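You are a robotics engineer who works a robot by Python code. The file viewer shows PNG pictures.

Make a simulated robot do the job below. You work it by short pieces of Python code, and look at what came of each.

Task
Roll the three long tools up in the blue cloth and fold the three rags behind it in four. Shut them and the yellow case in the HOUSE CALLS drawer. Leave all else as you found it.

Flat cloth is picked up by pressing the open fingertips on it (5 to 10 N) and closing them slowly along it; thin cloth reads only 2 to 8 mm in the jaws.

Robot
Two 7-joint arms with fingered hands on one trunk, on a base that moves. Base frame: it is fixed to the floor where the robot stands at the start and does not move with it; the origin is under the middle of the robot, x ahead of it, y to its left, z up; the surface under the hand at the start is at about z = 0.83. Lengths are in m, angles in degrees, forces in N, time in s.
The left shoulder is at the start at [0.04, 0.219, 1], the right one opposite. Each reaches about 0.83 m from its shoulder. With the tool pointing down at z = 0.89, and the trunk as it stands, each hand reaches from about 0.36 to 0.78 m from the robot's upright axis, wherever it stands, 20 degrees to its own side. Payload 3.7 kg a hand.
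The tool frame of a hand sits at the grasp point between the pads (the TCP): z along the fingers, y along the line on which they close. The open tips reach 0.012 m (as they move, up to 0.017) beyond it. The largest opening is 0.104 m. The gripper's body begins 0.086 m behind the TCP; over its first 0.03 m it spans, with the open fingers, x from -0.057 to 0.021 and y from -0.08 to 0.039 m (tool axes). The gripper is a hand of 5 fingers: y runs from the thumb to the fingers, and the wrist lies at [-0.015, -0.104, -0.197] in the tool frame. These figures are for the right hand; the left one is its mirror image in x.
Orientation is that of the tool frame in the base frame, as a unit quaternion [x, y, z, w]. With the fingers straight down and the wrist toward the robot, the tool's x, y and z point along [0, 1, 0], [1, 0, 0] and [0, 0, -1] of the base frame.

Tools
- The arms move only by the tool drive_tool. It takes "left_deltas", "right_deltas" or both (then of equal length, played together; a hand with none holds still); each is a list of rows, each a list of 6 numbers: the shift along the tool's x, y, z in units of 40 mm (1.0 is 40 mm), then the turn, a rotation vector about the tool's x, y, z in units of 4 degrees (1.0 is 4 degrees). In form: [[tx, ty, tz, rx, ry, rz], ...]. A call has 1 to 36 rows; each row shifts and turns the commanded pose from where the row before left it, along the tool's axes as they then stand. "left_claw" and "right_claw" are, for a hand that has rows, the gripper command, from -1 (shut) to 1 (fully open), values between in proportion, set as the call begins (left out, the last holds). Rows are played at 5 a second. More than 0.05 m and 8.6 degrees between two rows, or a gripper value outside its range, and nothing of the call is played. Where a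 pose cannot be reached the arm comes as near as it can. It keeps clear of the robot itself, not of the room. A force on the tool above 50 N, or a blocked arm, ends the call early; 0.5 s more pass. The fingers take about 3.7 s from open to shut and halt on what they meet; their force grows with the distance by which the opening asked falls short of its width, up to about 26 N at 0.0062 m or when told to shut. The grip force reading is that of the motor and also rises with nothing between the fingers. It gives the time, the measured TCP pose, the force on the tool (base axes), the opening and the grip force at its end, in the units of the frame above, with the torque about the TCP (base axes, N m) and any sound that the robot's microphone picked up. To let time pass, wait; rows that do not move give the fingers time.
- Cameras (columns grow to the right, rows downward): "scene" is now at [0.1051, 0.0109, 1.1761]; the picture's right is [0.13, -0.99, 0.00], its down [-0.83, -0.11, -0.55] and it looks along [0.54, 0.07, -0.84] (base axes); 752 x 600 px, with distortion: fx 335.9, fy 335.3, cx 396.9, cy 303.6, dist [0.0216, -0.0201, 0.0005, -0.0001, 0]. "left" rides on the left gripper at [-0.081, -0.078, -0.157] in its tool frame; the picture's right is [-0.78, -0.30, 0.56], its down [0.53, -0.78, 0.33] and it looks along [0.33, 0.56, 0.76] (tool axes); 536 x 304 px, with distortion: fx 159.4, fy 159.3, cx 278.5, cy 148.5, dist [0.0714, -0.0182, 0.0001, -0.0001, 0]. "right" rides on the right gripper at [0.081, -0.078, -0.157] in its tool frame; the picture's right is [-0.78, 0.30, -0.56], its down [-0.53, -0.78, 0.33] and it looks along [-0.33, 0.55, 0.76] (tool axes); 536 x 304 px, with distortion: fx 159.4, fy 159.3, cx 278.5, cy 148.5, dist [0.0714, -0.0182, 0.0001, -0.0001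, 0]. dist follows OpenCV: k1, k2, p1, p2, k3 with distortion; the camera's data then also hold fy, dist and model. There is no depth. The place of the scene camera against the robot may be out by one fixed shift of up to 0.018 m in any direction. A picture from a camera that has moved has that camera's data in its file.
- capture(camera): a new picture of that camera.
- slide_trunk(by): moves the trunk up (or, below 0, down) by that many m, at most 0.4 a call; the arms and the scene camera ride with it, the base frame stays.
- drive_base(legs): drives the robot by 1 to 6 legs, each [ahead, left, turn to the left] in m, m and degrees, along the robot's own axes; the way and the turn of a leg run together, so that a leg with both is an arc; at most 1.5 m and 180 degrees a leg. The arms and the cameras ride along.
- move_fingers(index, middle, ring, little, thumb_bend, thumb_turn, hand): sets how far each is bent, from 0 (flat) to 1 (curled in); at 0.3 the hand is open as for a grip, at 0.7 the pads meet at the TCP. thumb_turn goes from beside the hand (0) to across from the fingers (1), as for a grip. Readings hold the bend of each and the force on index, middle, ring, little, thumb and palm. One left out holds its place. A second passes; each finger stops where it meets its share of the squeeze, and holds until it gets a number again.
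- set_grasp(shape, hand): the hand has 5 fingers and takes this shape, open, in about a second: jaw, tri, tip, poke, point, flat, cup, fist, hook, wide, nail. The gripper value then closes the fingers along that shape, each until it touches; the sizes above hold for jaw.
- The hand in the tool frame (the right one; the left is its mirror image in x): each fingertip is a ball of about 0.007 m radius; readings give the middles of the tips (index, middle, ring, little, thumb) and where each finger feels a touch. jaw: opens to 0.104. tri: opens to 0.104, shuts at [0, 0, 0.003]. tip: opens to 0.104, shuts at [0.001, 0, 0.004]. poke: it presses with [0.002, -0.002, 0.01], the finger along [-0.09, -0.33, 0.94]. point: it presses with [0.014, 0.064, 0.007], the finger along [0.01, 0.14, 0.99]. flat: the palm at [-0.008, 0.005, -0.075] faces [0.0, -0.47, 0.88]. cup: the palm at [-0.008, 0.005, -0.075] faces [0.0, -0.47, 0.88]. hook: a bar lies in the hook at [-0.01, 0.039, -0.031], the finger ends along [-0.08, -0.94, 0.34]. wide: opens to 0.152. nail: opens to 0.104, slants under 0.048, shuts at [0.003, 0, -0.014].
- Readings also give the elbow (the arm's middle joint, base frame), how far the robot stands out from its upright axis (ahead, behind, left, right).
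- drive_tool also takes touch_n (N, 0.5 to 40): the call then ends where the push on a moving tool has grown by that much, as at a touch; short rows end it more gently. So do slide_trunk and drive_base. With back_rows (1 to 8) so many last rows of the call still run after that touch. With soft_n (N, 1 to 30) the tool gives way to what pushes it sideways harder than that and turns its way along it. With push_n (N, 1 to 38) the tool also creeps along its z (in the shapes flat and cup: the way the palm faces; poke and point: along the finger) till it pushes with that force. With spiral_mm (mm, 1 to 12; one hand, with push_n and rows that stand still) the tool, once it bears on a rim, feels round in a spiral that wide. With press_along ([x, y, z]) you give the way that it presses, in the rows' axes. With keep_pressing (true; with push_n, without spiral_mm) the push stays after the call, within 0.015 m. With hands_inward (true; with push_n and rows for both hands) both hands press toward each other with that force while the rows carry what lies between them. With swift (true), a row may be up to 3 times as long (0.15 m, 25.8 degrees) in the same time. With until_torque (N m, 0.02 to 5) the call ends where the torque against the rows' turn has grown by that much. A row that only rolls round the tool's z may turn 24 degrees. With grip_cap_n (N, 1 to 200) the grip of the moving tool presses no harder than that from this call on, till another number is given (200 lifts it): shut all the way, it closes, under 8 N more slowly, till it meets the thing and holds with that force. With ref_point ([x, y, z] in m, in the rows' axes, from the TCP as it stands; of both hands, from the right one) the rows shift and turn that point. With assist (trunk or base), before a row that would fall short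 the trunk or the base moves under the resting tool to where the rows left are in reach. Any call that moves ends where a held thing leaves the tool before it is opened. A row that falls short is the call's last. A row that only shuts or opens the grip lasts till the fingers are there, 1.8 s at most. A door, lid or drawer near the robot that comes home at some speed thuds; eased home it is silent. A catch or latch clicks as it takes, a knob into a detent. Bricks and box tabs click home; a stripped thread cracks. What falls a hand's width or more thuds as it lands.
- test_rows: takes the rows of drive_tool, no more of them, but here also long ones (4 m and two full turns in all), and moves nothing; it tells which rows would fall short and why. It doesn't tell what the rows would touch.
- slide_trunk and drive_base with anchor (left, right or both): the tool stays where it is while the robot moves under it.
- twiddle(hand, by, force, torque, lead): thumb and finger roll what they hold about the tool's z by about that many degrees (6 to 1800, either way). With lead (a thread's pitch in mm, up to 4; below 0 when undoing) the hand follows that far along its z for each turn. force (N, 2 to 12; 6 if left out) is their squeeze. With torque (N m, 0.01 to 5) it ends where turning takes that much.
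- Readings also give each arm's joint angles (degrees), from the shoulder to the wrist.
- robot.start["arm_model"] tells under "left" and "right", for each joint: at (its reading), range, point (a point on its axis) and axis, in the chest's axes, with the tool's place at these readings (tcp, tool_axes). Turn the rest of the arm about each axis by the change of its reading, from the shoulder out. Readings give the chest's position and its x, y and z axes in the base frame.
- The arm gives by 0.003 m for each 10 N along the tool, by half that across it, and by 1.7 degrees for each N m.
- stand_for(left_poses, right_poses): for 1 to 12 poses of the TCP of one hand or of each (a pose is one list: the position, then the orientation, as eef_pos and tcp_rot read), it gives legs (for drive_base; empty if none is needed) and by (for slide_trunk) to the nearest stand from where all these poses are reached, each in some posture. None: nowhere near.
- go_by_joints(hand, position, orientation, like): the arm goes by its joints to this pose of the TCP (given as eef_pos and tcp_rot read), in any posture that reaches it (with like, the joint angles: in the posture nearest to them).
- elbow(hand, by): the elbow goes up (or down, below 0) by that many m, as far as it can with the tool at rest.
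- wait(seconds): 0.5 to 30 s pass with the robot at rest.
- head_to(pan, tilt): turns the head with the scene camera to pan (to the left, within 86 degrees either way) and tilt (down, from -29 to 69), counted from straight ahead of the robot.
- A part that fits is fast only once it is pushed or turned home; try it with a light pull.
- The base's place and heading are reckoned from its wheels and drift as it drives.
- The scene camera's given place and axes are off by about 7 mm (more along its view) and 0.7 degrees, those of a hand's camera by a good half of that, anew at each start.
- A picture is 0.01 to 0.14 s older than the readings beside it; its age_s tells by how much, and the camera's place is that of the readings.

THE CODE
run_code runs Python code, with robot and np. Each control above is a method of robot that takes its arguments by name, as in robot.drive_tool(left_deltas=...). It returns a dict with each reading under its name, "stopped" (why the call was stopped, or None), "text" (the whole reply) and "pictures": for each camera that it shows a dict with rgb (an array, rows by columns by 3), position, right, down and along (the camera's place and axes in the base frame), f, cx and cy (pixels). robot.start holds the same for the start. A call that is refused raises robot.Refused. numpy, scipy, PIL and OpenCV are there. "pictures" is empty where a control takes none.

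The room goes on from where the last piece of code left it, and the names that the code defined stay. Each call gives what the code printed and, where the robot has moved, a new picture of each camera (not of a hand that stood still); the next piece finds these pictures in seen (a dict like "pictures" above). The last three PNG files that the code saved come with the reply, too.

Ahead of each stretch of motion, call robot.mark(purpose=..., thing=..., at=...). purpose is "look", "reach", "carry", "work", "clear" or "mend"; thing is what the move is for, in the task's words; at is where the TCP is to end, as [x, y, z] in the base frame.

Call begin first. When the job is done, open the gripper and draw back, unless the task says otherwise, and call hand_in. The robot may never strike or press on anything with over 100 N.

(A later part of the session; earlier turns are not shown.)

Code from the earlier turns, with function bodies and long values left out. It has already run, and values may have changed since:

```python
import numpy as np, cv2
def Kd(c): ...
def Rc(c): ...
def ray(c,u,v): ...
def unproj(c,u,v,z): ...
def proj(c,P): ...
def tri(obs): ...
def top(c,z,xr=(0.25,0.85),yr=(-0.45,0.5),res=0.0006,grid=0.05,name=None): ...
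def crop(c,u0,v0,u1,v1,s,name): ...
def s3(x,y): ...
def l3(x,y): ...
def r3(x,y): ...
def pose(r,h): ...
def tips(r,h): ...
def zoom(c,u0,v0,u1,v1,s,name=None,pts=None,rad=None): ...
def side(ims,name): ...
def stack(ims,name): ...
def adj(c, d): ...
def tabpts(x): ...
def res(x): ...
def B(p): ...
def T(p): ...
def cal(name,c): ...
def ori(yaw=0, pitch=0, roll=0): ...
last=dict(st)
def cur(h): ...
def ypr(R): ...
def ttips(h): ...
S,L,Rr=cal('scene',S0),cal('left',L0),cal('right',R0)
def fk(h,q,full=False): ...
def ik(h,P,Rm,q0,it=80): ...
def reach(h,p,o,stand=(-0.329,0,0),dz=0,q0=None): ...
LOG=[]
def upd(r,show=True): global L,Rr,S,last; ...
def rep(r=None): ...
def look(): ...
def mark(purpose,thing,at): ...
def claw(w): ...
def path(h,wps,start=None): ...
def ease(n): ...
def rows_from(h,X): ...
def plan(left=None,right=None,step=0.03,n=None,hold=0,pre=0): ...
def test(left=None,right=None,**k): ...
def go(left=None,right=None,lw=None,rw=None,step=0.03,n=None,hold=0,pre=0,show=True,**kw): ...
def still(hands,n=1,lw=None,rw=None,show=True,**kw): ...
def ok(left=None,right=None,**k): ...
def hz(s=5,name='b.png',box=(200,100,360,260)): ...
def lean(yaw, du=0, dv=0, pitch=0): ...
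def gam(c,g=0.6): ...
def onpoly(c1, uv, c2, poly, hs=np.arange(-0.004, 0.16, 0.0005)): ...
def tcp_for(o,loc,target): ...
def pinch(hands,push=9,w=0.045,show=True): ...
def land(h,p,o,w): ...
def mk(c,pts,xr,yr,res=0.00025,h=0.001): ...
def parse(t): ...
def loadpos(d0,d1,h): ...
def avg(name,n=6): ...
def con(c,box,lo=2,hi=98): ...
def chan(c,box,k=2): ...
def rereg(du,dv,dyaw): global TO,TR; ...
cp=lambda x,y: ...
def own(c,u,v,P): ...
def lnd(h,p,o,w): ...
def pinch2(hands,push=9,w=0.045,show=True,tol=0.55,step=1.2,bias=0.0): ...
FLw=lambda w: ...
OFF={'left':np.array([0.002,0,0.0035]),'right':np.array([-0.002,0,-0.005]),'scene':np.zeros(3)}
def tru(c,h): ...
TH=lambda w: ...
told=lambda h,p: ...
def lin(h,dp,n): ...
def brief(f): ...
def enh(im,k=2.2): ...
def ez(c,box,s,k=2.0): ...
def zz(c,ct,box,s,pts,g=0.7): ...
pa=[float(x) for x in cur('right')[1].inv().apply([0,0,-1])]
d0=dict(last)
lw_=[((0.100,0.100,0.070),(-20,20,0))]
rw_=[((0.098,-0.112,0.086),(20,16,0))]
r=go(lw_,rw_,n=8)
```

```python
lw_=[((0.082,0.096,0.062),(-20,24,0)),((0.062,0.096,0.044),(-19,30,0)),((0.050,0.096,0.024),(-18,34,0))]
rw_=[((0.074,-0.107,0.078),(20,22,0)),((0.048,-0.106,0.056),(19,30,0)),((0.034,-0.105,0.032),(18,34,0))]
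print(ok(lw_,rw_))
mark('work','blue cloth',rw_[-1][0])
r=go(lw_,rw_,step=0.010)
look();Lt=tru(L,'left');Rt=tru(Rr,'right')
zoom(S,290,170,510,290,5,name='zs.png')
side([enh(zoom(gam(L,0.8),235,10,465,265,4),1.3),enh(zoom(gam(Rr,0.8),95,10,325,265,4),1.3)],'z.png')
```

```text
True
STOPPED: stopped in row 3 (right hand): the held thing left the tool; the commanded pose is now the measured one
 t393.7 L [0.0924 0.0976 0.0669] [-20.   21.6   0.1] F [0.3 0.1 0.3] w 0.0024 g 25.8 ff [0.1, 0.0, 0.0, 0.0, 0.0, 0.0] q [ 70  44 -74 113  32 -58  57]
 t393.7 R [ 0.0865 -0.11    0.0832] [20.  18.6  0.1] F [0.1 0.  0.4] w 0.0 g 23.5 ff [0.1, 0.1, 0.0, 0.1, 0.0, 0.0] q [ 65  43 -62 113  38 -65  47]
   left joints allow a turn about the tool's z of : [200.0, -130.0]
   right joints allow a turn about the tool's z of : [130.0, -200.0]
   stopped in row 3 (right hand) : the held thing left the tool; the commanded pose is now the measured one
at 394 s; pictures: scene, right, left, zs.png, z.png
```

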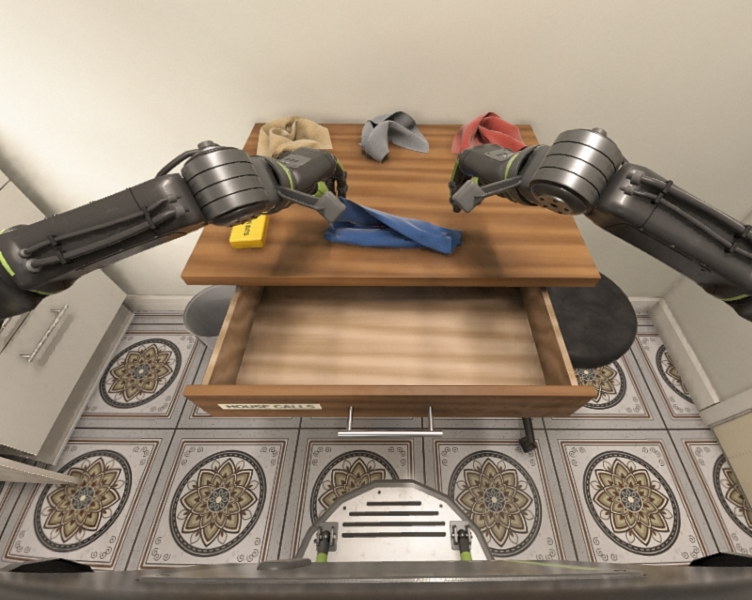

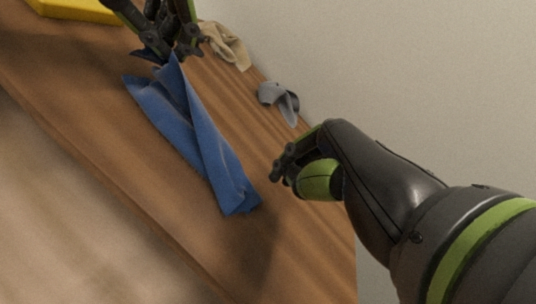

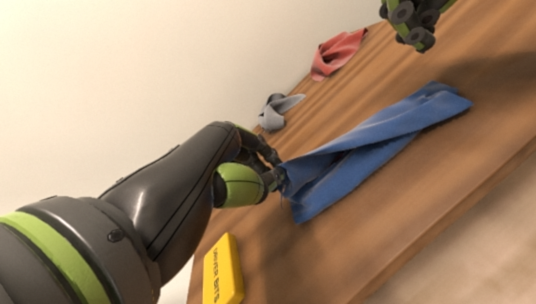

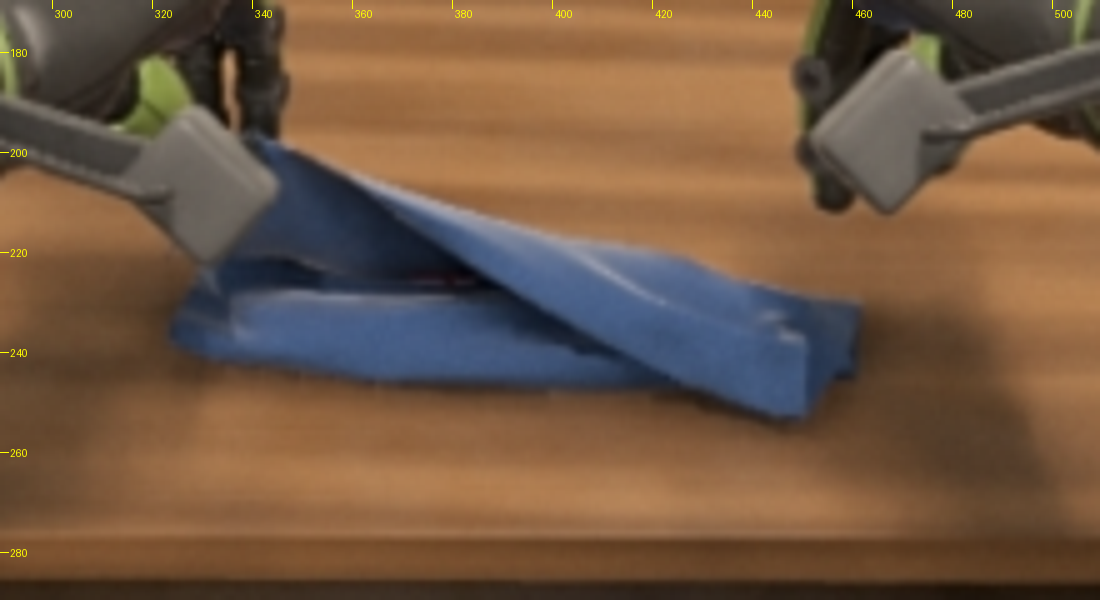

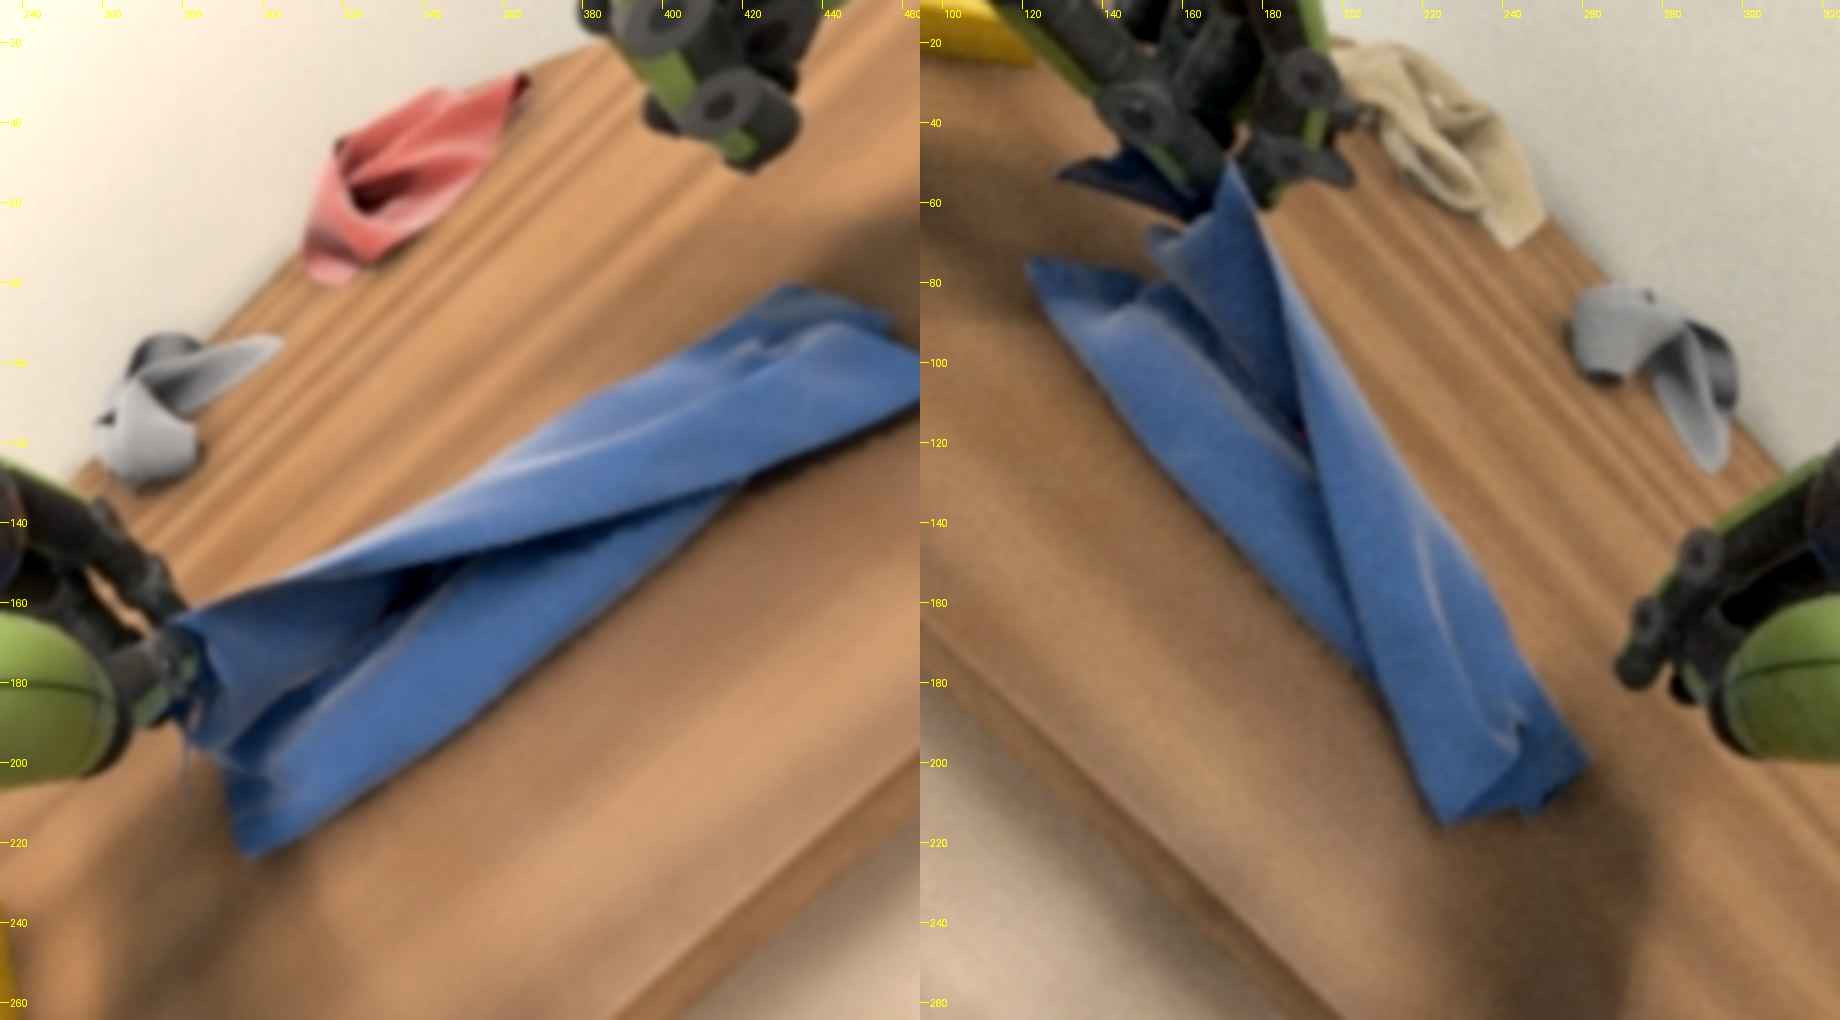

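```python
lw_=[((0.070,0.094,0.052),(-19,26,0)),((0.052,0.093,0.024),(-18,30,0))]
rw_=[((0.096,-0.110,0.082),(20,10,0)),((0.112,-0.108,0.074),(20,-2,0))]
print(ok(lw_,rw_))
mark('work','blue cloth',lw_[-1][0])
r=go(lw_,rw_,step=0.010,rw=0.03)
La=avg('left',6);Ra=avg('right',8);Sa=avg('scene',6)
Lt=tru(La,'left');Rt=tru(Ra,'right')
ims=[top(gam(c,0.8),0.015,(0.0,0.2),(-0.16,0.16),res=0.00035,grid=0.025) for c in (Sa,Rt)]
side([enh(ims[0],1.7),enh(ims[1],1.7)],'z.png')
side([enh(zoom(gam(La,0.8),235,10,465,265,4),1.3),enh(zoom(gam(Ra,0.7),65,10,295,265,4),1.6)],'z2.png')
```

```text
True
 t398.7 L [0.0517 0.093  0.0239] [-18.1  30.    0.2] F [0.2 0.5 0.4] w 0.0024 g 25.7 ff [0.0, 0.0, 0.1, 0.0, 0.1, 0.0] q [ 56  47 -74 122   6 -59  70]
 t398.7 R [ 0.1125 -0.1081  0.0737] [20.  -1.9  0.2] F [ 0.1 -0.3 -0.1] w 0.0316 g 0.1 ff [0.0, 0.1, 0.0, 0.1, 0.1, 0.1] q [ 75  32 -64  90  58 -78  33]
   left joints allow a turn about the tool's z of : [50.0, -70.0]
   right joints allow a turn about the tool's z of : [130.0, -90.0]
at 399 s; pictures: scene, right, left, z.png, z2.png
```

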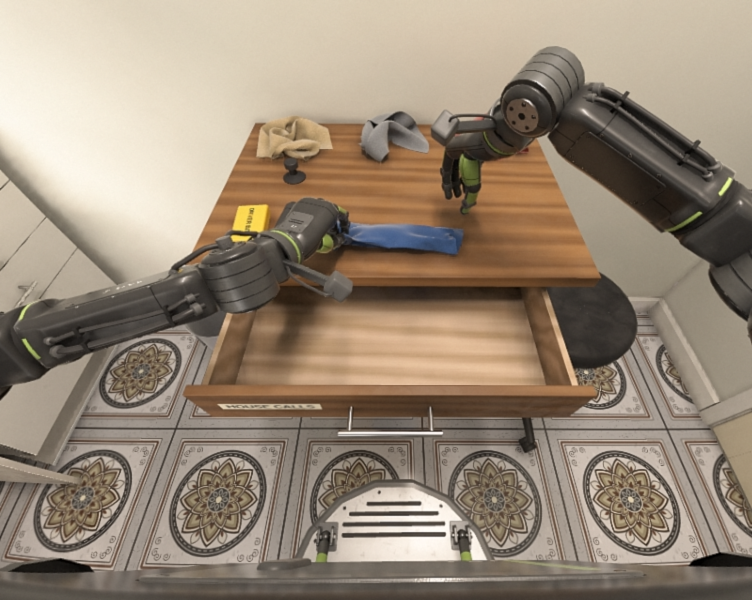

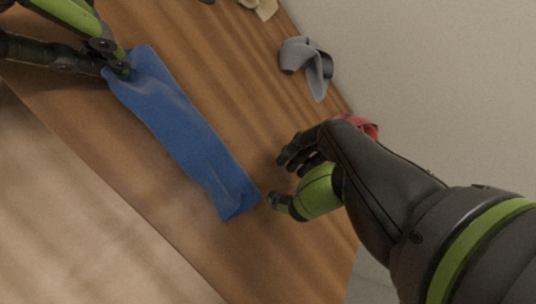

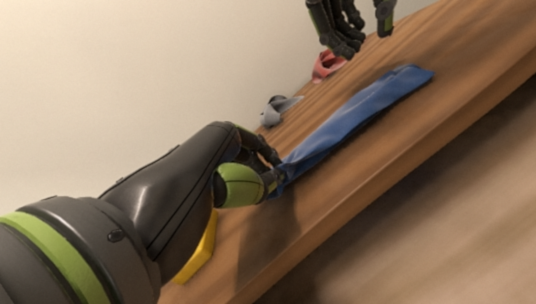

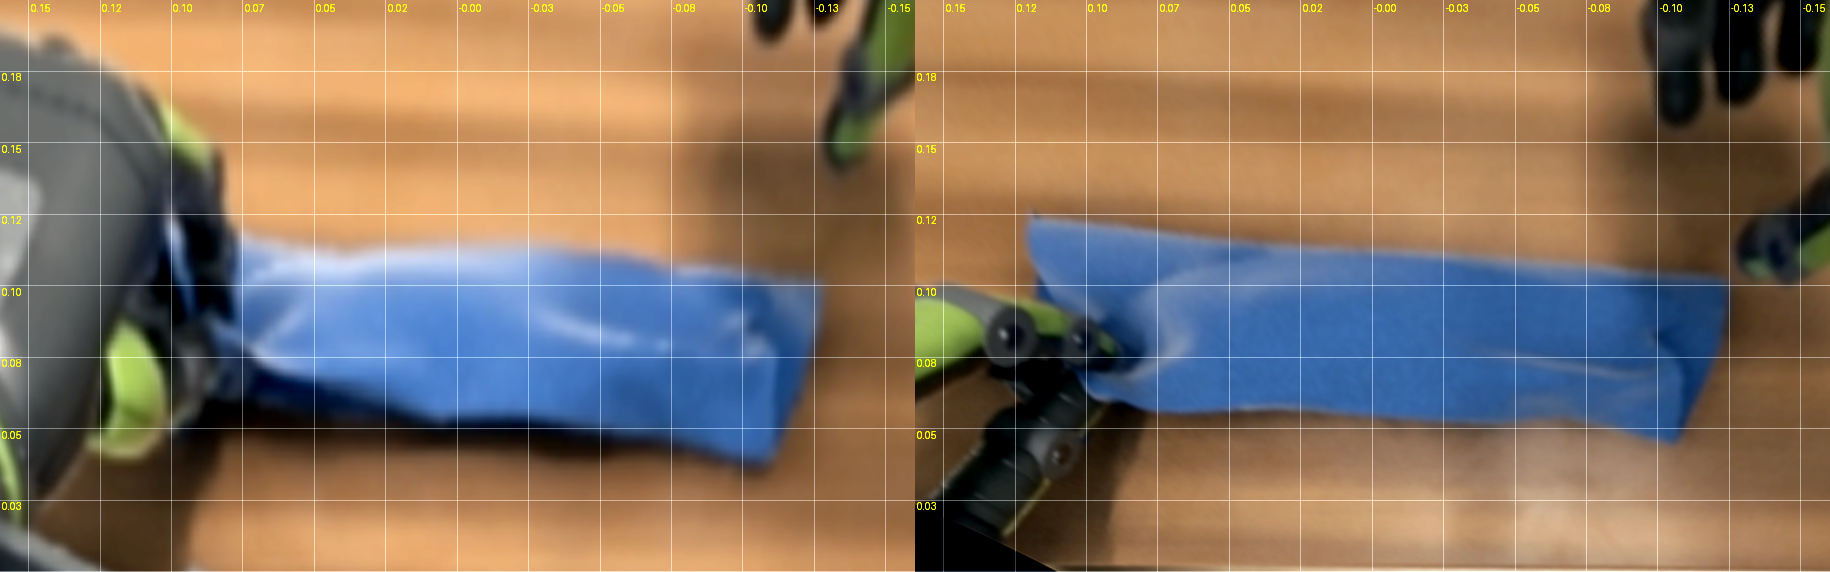

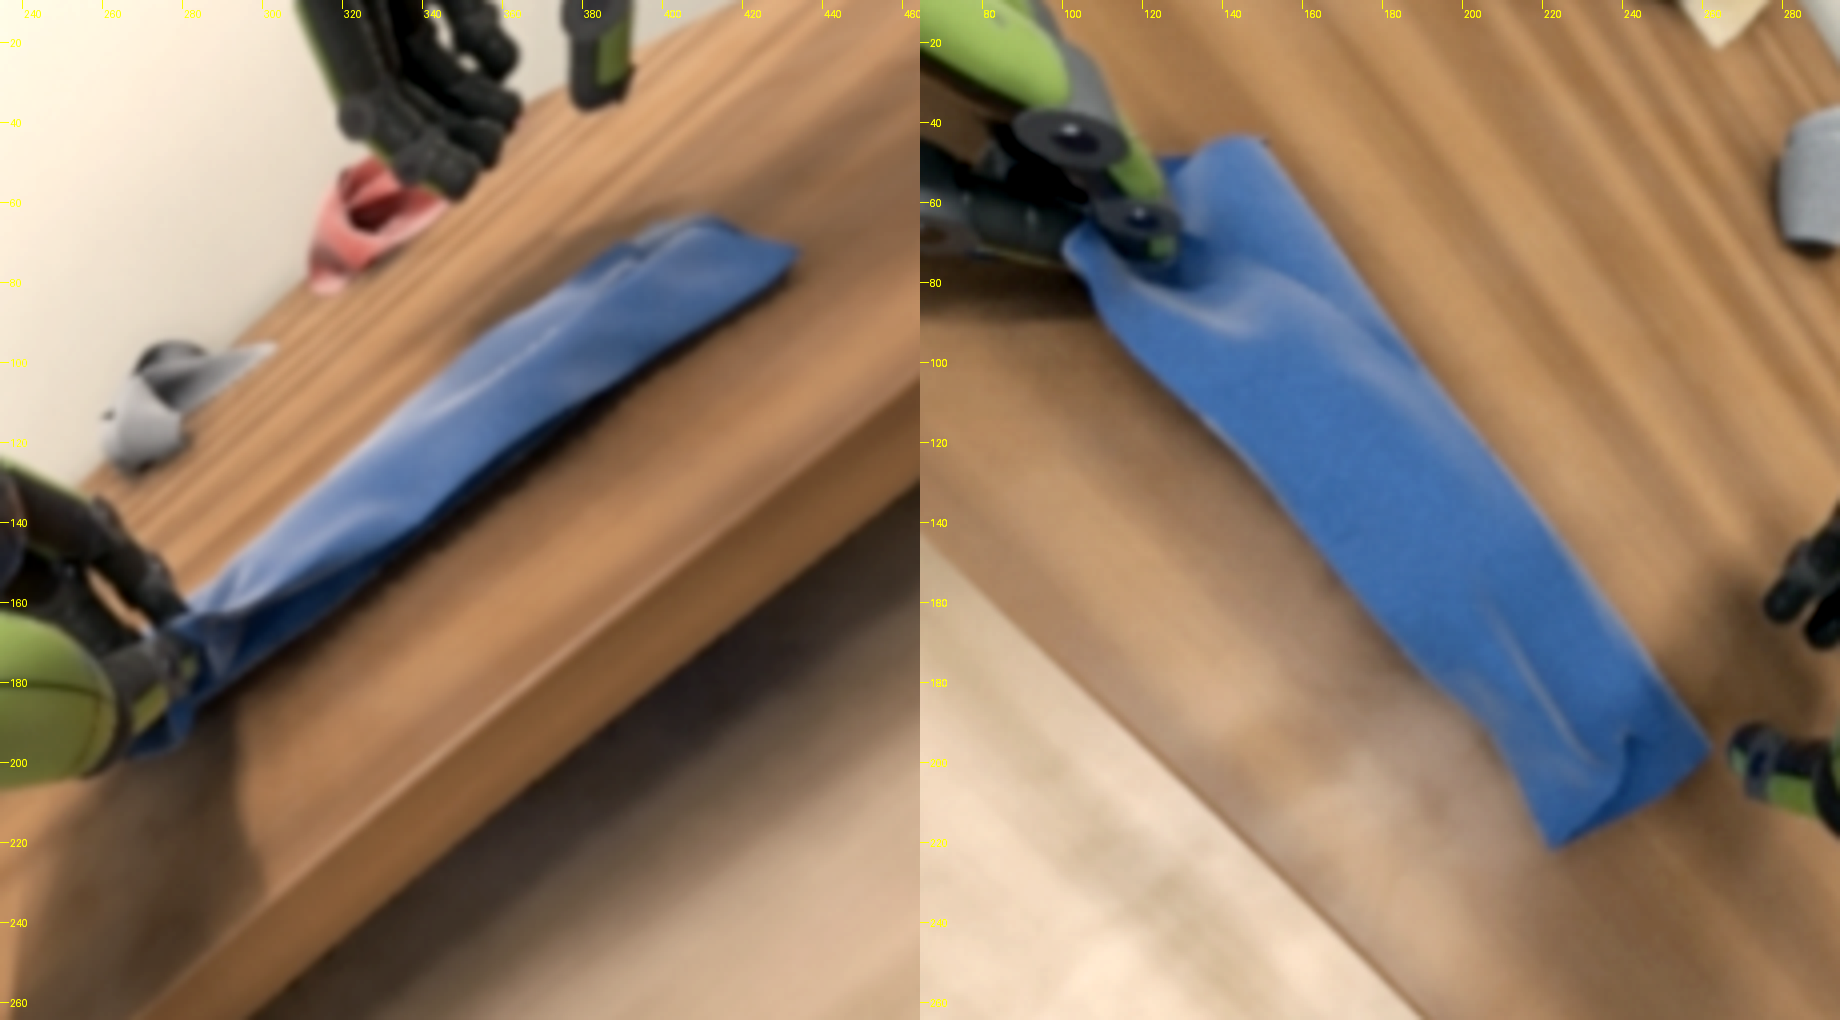

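```python
side([ez(Ra,(205,160,275,230),9,3.0),ez(Sa,(425,215,475,260),13,2.0),ez(La,(370,50,440,105),8,2.0)],'z.png')
```

```text
at 399 s; pictures: z.png
```

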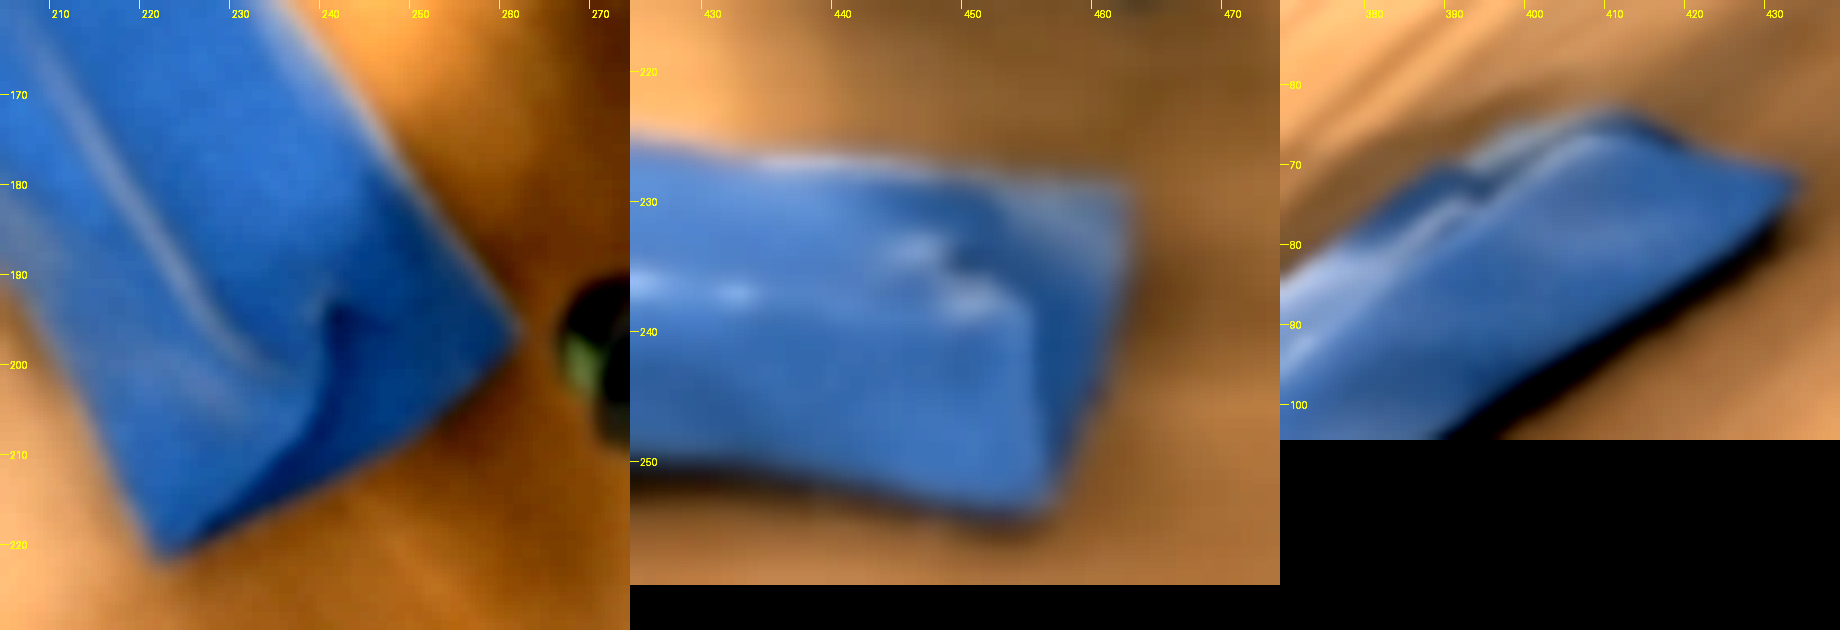

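```python
print('fold',tri([(Rt,222,221),(Sa,456,253),(Lt,434,72)]))
print('crest',tri([(Rt,240,205),(Sa,455,238),(Lt,411,65)]))
print('kink',tri([(Rt,241,192),(Sa,448,233),(Lt,392,75)]))
print('corner',tri([(Rt,247,195),(Sa,452,235)]))
print('far end',tri([(Rt,262,196),(Sa,463,229)]))
print('bulge',tri([(Rt,250,208),(Sa,461,243)]))
enh(zoom(gam(Ra,0.7),95,30,275,230,5),4.0).save('z.png')
```

```text
fold (array([ 0.0452, -0.1088,  0.0096]), [0.0027, 0.0017, 0.0016])
crest (array([ 0.0682, -0.1089,  0.0219]), [0.0031, 0.0012, 0.0035])
kink (array([ 0.0812, -0.0978,  0.0208]), [0.0019, 0.0017, 0.0024])
corner (array([ 0.0881, -0.107 ,  0.0118]), [0.0004, 0.0004])
far end (array([ 0.1038, -0.1267,  0.0112]), [0.0025, 0.0025])
bulge (array([ 0.0844, -0.1263, -0.0041]), [0.0004, 0.0004])
at 399 s; pictures: z.png
```

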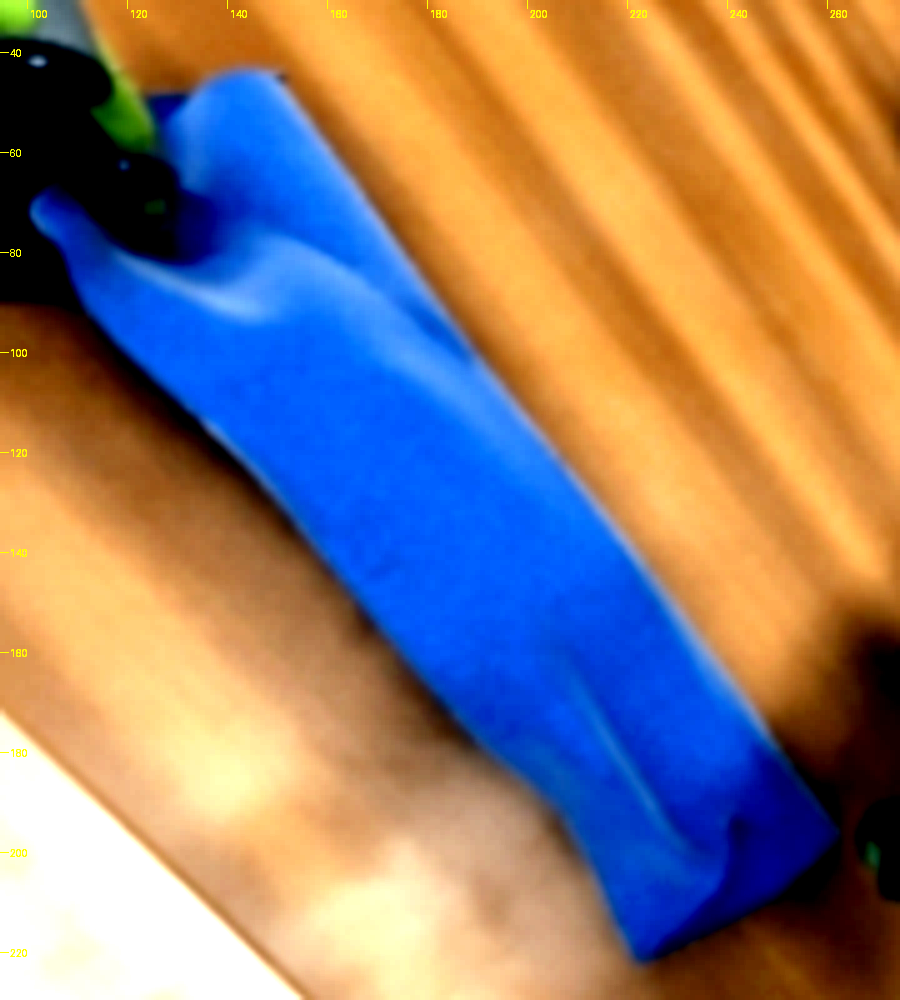

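```python
for yaw in (85,75,65):
    orr=(yaw,38,0);w=0.026
    pr=told('right',tcp_for(orr,TH(w),(0.072,-0.126,0.0160)))
    rw_=[((0.095,-0.118,0.066),(0.55*yaw+8,16,0)),(pr+np.array([0.002,-0.004,0.014]),(yaw-4,35,0)),(pr,orr)]
    print(yaw,pr,ok(None,rw_))
```

```text
85 [ 0.0752 -0.1117  0.036 ] True
75 [ 0.0777 -0.1122  0.036 ] True
65 [ 0.08  -0.113  0.036] True
at 399 s; pictures: scene
```

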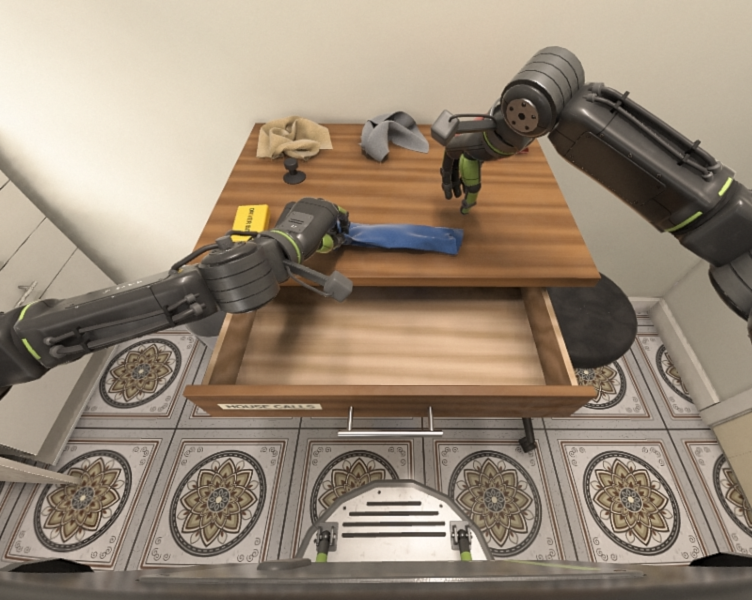

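```python
yaw=80;orr=(yaw,38,0);w=0.026
pr=told('right',tcp_for(orr,TH(w),(0.0725,-0.124,0.0155)))
rw_=[((0.095,-0.118,0.066),(0.55*yaw+8,16,0)),(pr+np.array([0.002,-0.004,0.014]),(yaw-4,35,0)),(pr,orr)]
mark('mend','blue cloth',pr)
r=go(None,rw_,rw=w,step=0.02)
print(ttips('right')+OFF['right'])
La=avg('left',6);Ra=avg('right',8);Sa=avg('scene',6)
Lt=tru(La,'left');Rt=tru(Ra,'right')
side([ez(Ra,(225,150,305,230),8,2.0),ez(Sa,(425,215,485,260),11,2.0),ez(La,(370,40,440,105),8,2.0)],'z.png')
```

```text
t402.7 L [0.0516 0.0926 0.024 ] [-18.1  30.    0.2] F [0.1 0.6 0.4] w 0.0024 g 25.6 ff [0.0, 0.0, 0.0, 0.0, 0.1, 0.1] q [ 56  47 -74 122   6 -59  70]
 t402.7 R [ 0.0765 -0.1104  0.0351] [79.8 37.9  0.1] F [-0.   0.2  0.1] w 0.0243 g 0.1 ff [0.0, 0.0, 0.0, 0.0, 0.0, 0.0] q [ 48  36 -40  74 120 -64 -72]
   right joints allow a turn about the tool's z of : [40.0, -110.0]
[[ 0.0714 -0.0916  0.0389]
 [ 0.0884 -0.0947  0.0395]
 [ 0.1057 -0.0983  0.0429]
 [ 0.1181 -0.1075  0.0541]
 [ 0.0719 -0.1244  0.0155]]
at 403 s; pictures: scene, right, z.png
```

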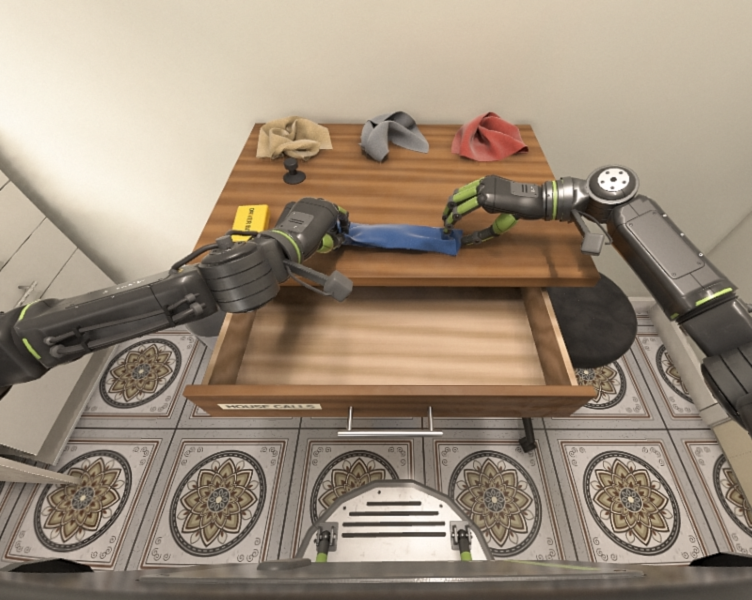

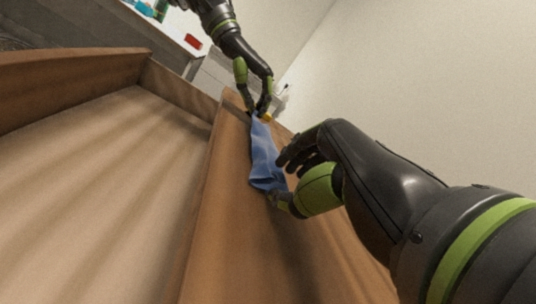

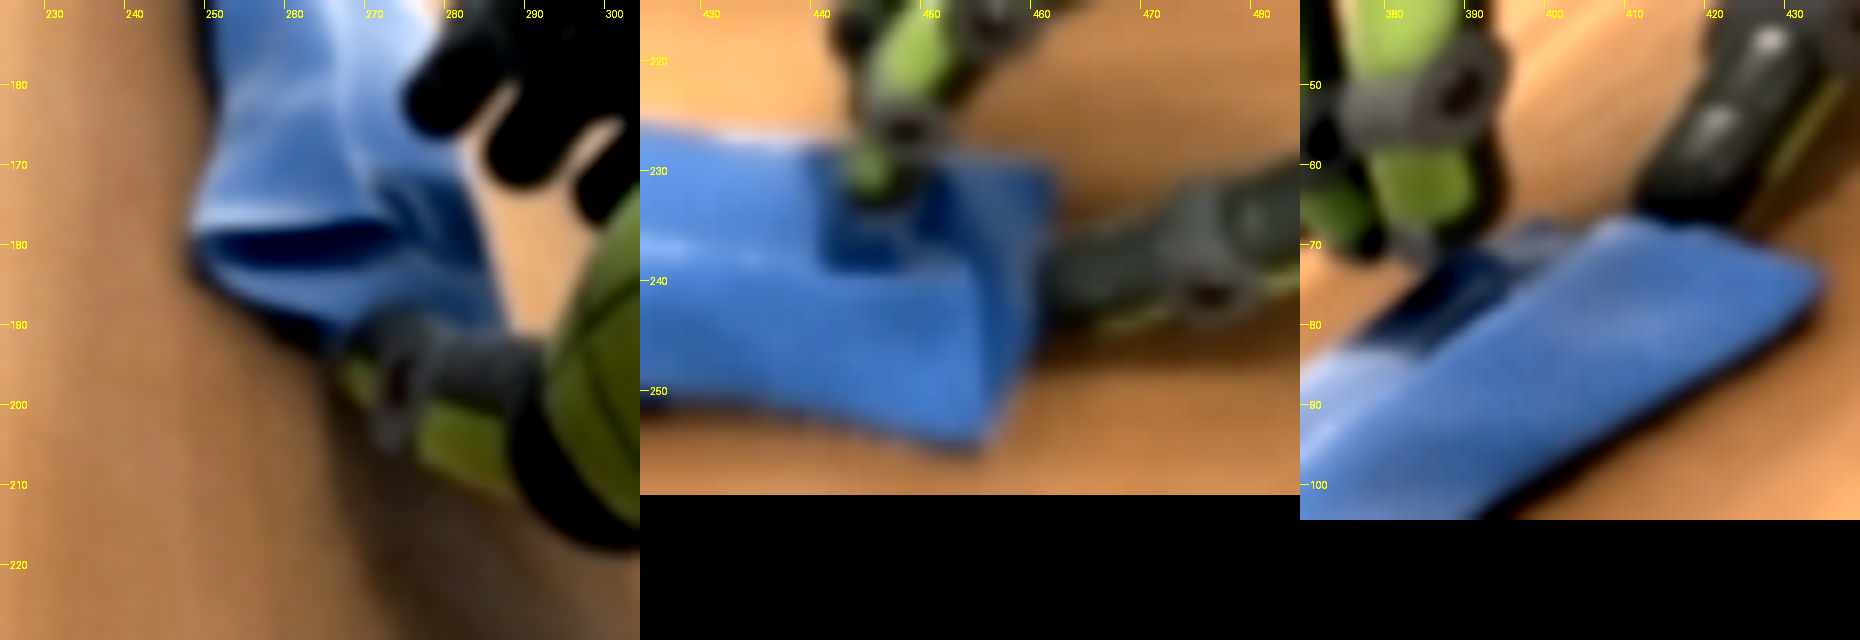

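```python
for p in [(0.072,-0.124,0.0155),(0.072,-0.109,0.0155),(0.072,-0.098,0.0165),(0.068,-0.109,0.022),(0.081,-0.098,0.021),(0.088,-0.107,0.012),(0.045,-0.109,0.01)]:
    print(p,proj(Rt,np.array(p)))
print(tri([(Rt,272,178),(Sa,454.5,238),(Lt,410,66)]),tri([(Rt,248,180),(Sa,455,255),(Lt,435,74)]))
```

```text
(0.072, -0.124, 0.0155) [[272.6024 194.0061]]
(0.072, -0.109, 0.0155) [[269.9744 184.7976]]
(0.072, -0.098, 0.0165) [[268.7317 178.2432]]
(0.068, -0.109, 0.022) [[270.6719 179.8845]]
(0.081, -0.098, 0.021) [[276.294  178.3195]]
(0.088, -0.107, 0.012) [[277.7495 189.8838]]
(0.045, -0.109, 0.01) [[248.5614 180.093 ]]
(array([ 0.0667, -0.1088,  0.0235]), [0.0018, 0.0011, 0.0028]) (array([ 0.0433, -0.109 ,  0.0084]), [0.0018, 0.0008, 0.001])
at 403 s; pictures: none, as the robot has not moved
```

```python
p1=told('right',tcp_for(orr,TH(w),(0.0715,-0.108,0.0145)))
p2=told('right',tcp_for(orr,TH(w),(0.074,-0.099,0.0175)))
mark('mend','blue cloth',p2)
r=go(None,[(p1,orr),(p2,orr)],n=6,show=False)
Ra=avg('right',4);Sa=avg('scene',4)
z1=[ez(Ra,(235,150,305,220),7,2.0),ez(Sa,(425,215,485,260),8,2.0)]
rows=lin('right',np.array([-0.0005,-0.006,-0.001]),5)
r=robot.drive_tool(right_deltas=list(rows)+[[0]*6]*2,right_claw=-1);LOG.append(r);upd(r)
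Ra=avg('right',4);Sa=avg('scene',4)
side(z1+[ez(Ra,(235,150,305,220),6,2.0),ez(Sa,(425,215,485,260),8,2.0)],'z.png')
```

```text
t407.0 L [0.0516 0.0927 0.0239] [-18.1  30.    0.2] F [0.2 0.6 0.4] w 0.0024 g 26.0 ff [0.0, 0.0, 0.0, 0.0, 0.0, 0.0] q [ 56  47 -74 122   6 -58  70]
 t407.0 R [ 0.0783 -0.0904  0.0366] [80.3 37.9 -0.3] F [-0.   0.2  0. ] w 0.0 g 26.1 ff [0.0, 0.1, 0.0, 0.0, 0.0, 0.0] q [ 49  35 -42  75 120 -62 -71]
   left_mean force : [0.26, 0.62, 0.41]
   right_mean force : [0.05, 0.17, 0.02]
   right joints allow a turn about the tool's z of : [40.0, -110.0]
at 407 s; pictures: scene, right, z.png
```

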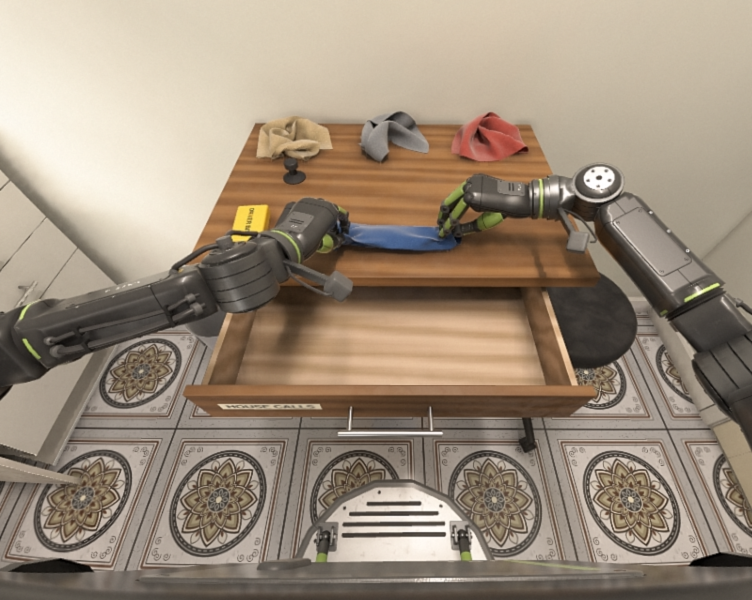

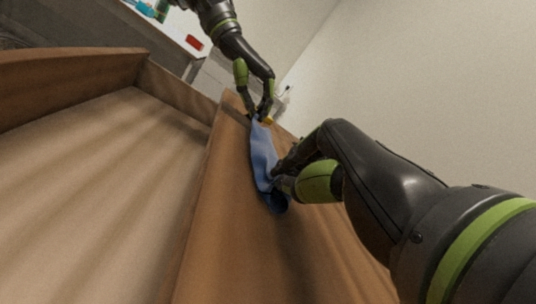

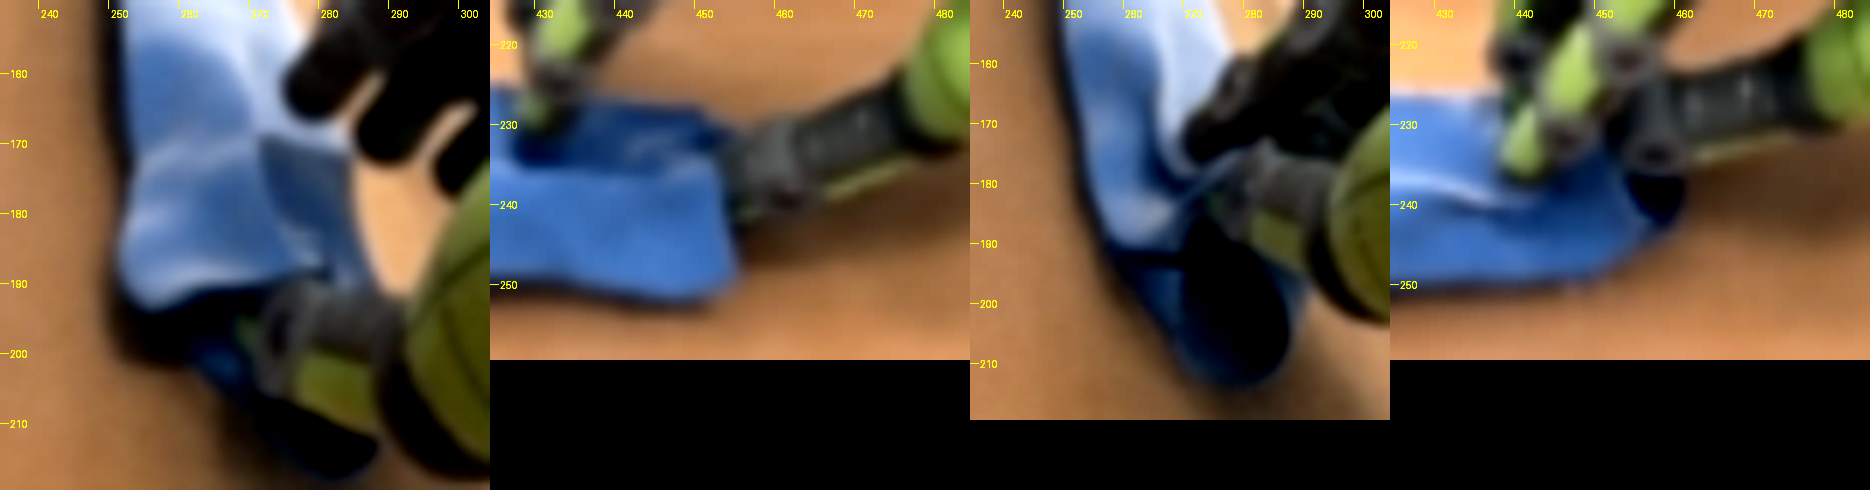

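```python
rw_=[((0.062,-0.102,0.058),(76,34,0))]
mark('mend','blue cloth',rw_[0][0])
r=go(None,rw_,n=6)
La=avg('left',4);Ra=avg('right',6);Sa=avg('scene',4)
Lt=tru(La,'left');Rt=tru(Ra,'right')
side([ez(Ra,(215,130,325,250),7,1.6),ez(Sa,(380,200,490,265),9,1.6)],'z.png')
enh(zoom(gam(La,0.8),255,10,465,215,5),1.3).save('z2.png')
```

```text
t408.8 L [0.0515 0.0926 0.024 ] [-18.1  30.    0.2] F [0.1 0.5 0.4] w 0.0024 g 26.6 ff [0.0, 0.1, 0.1, 0.0, 0.0, 0.0] q [ 56  47 -74 122   6 -58  70]
 t408.8 R [ 0.0616 -0.1023  0.0583] [75.9 34.1  0.2] F [ 0.1  0.5 -0.1] w 0.0 g 25.9 ff [0.0, 0.0, 0.1, 0.1, 0.0, 0.0] q [ 49  42 -43  86 115 -57 -59]
   right joints allow a turn about the tool's z of : [30.0, -130.0]
at 409 s; pictures: scene, right, z.png, z2.png
```

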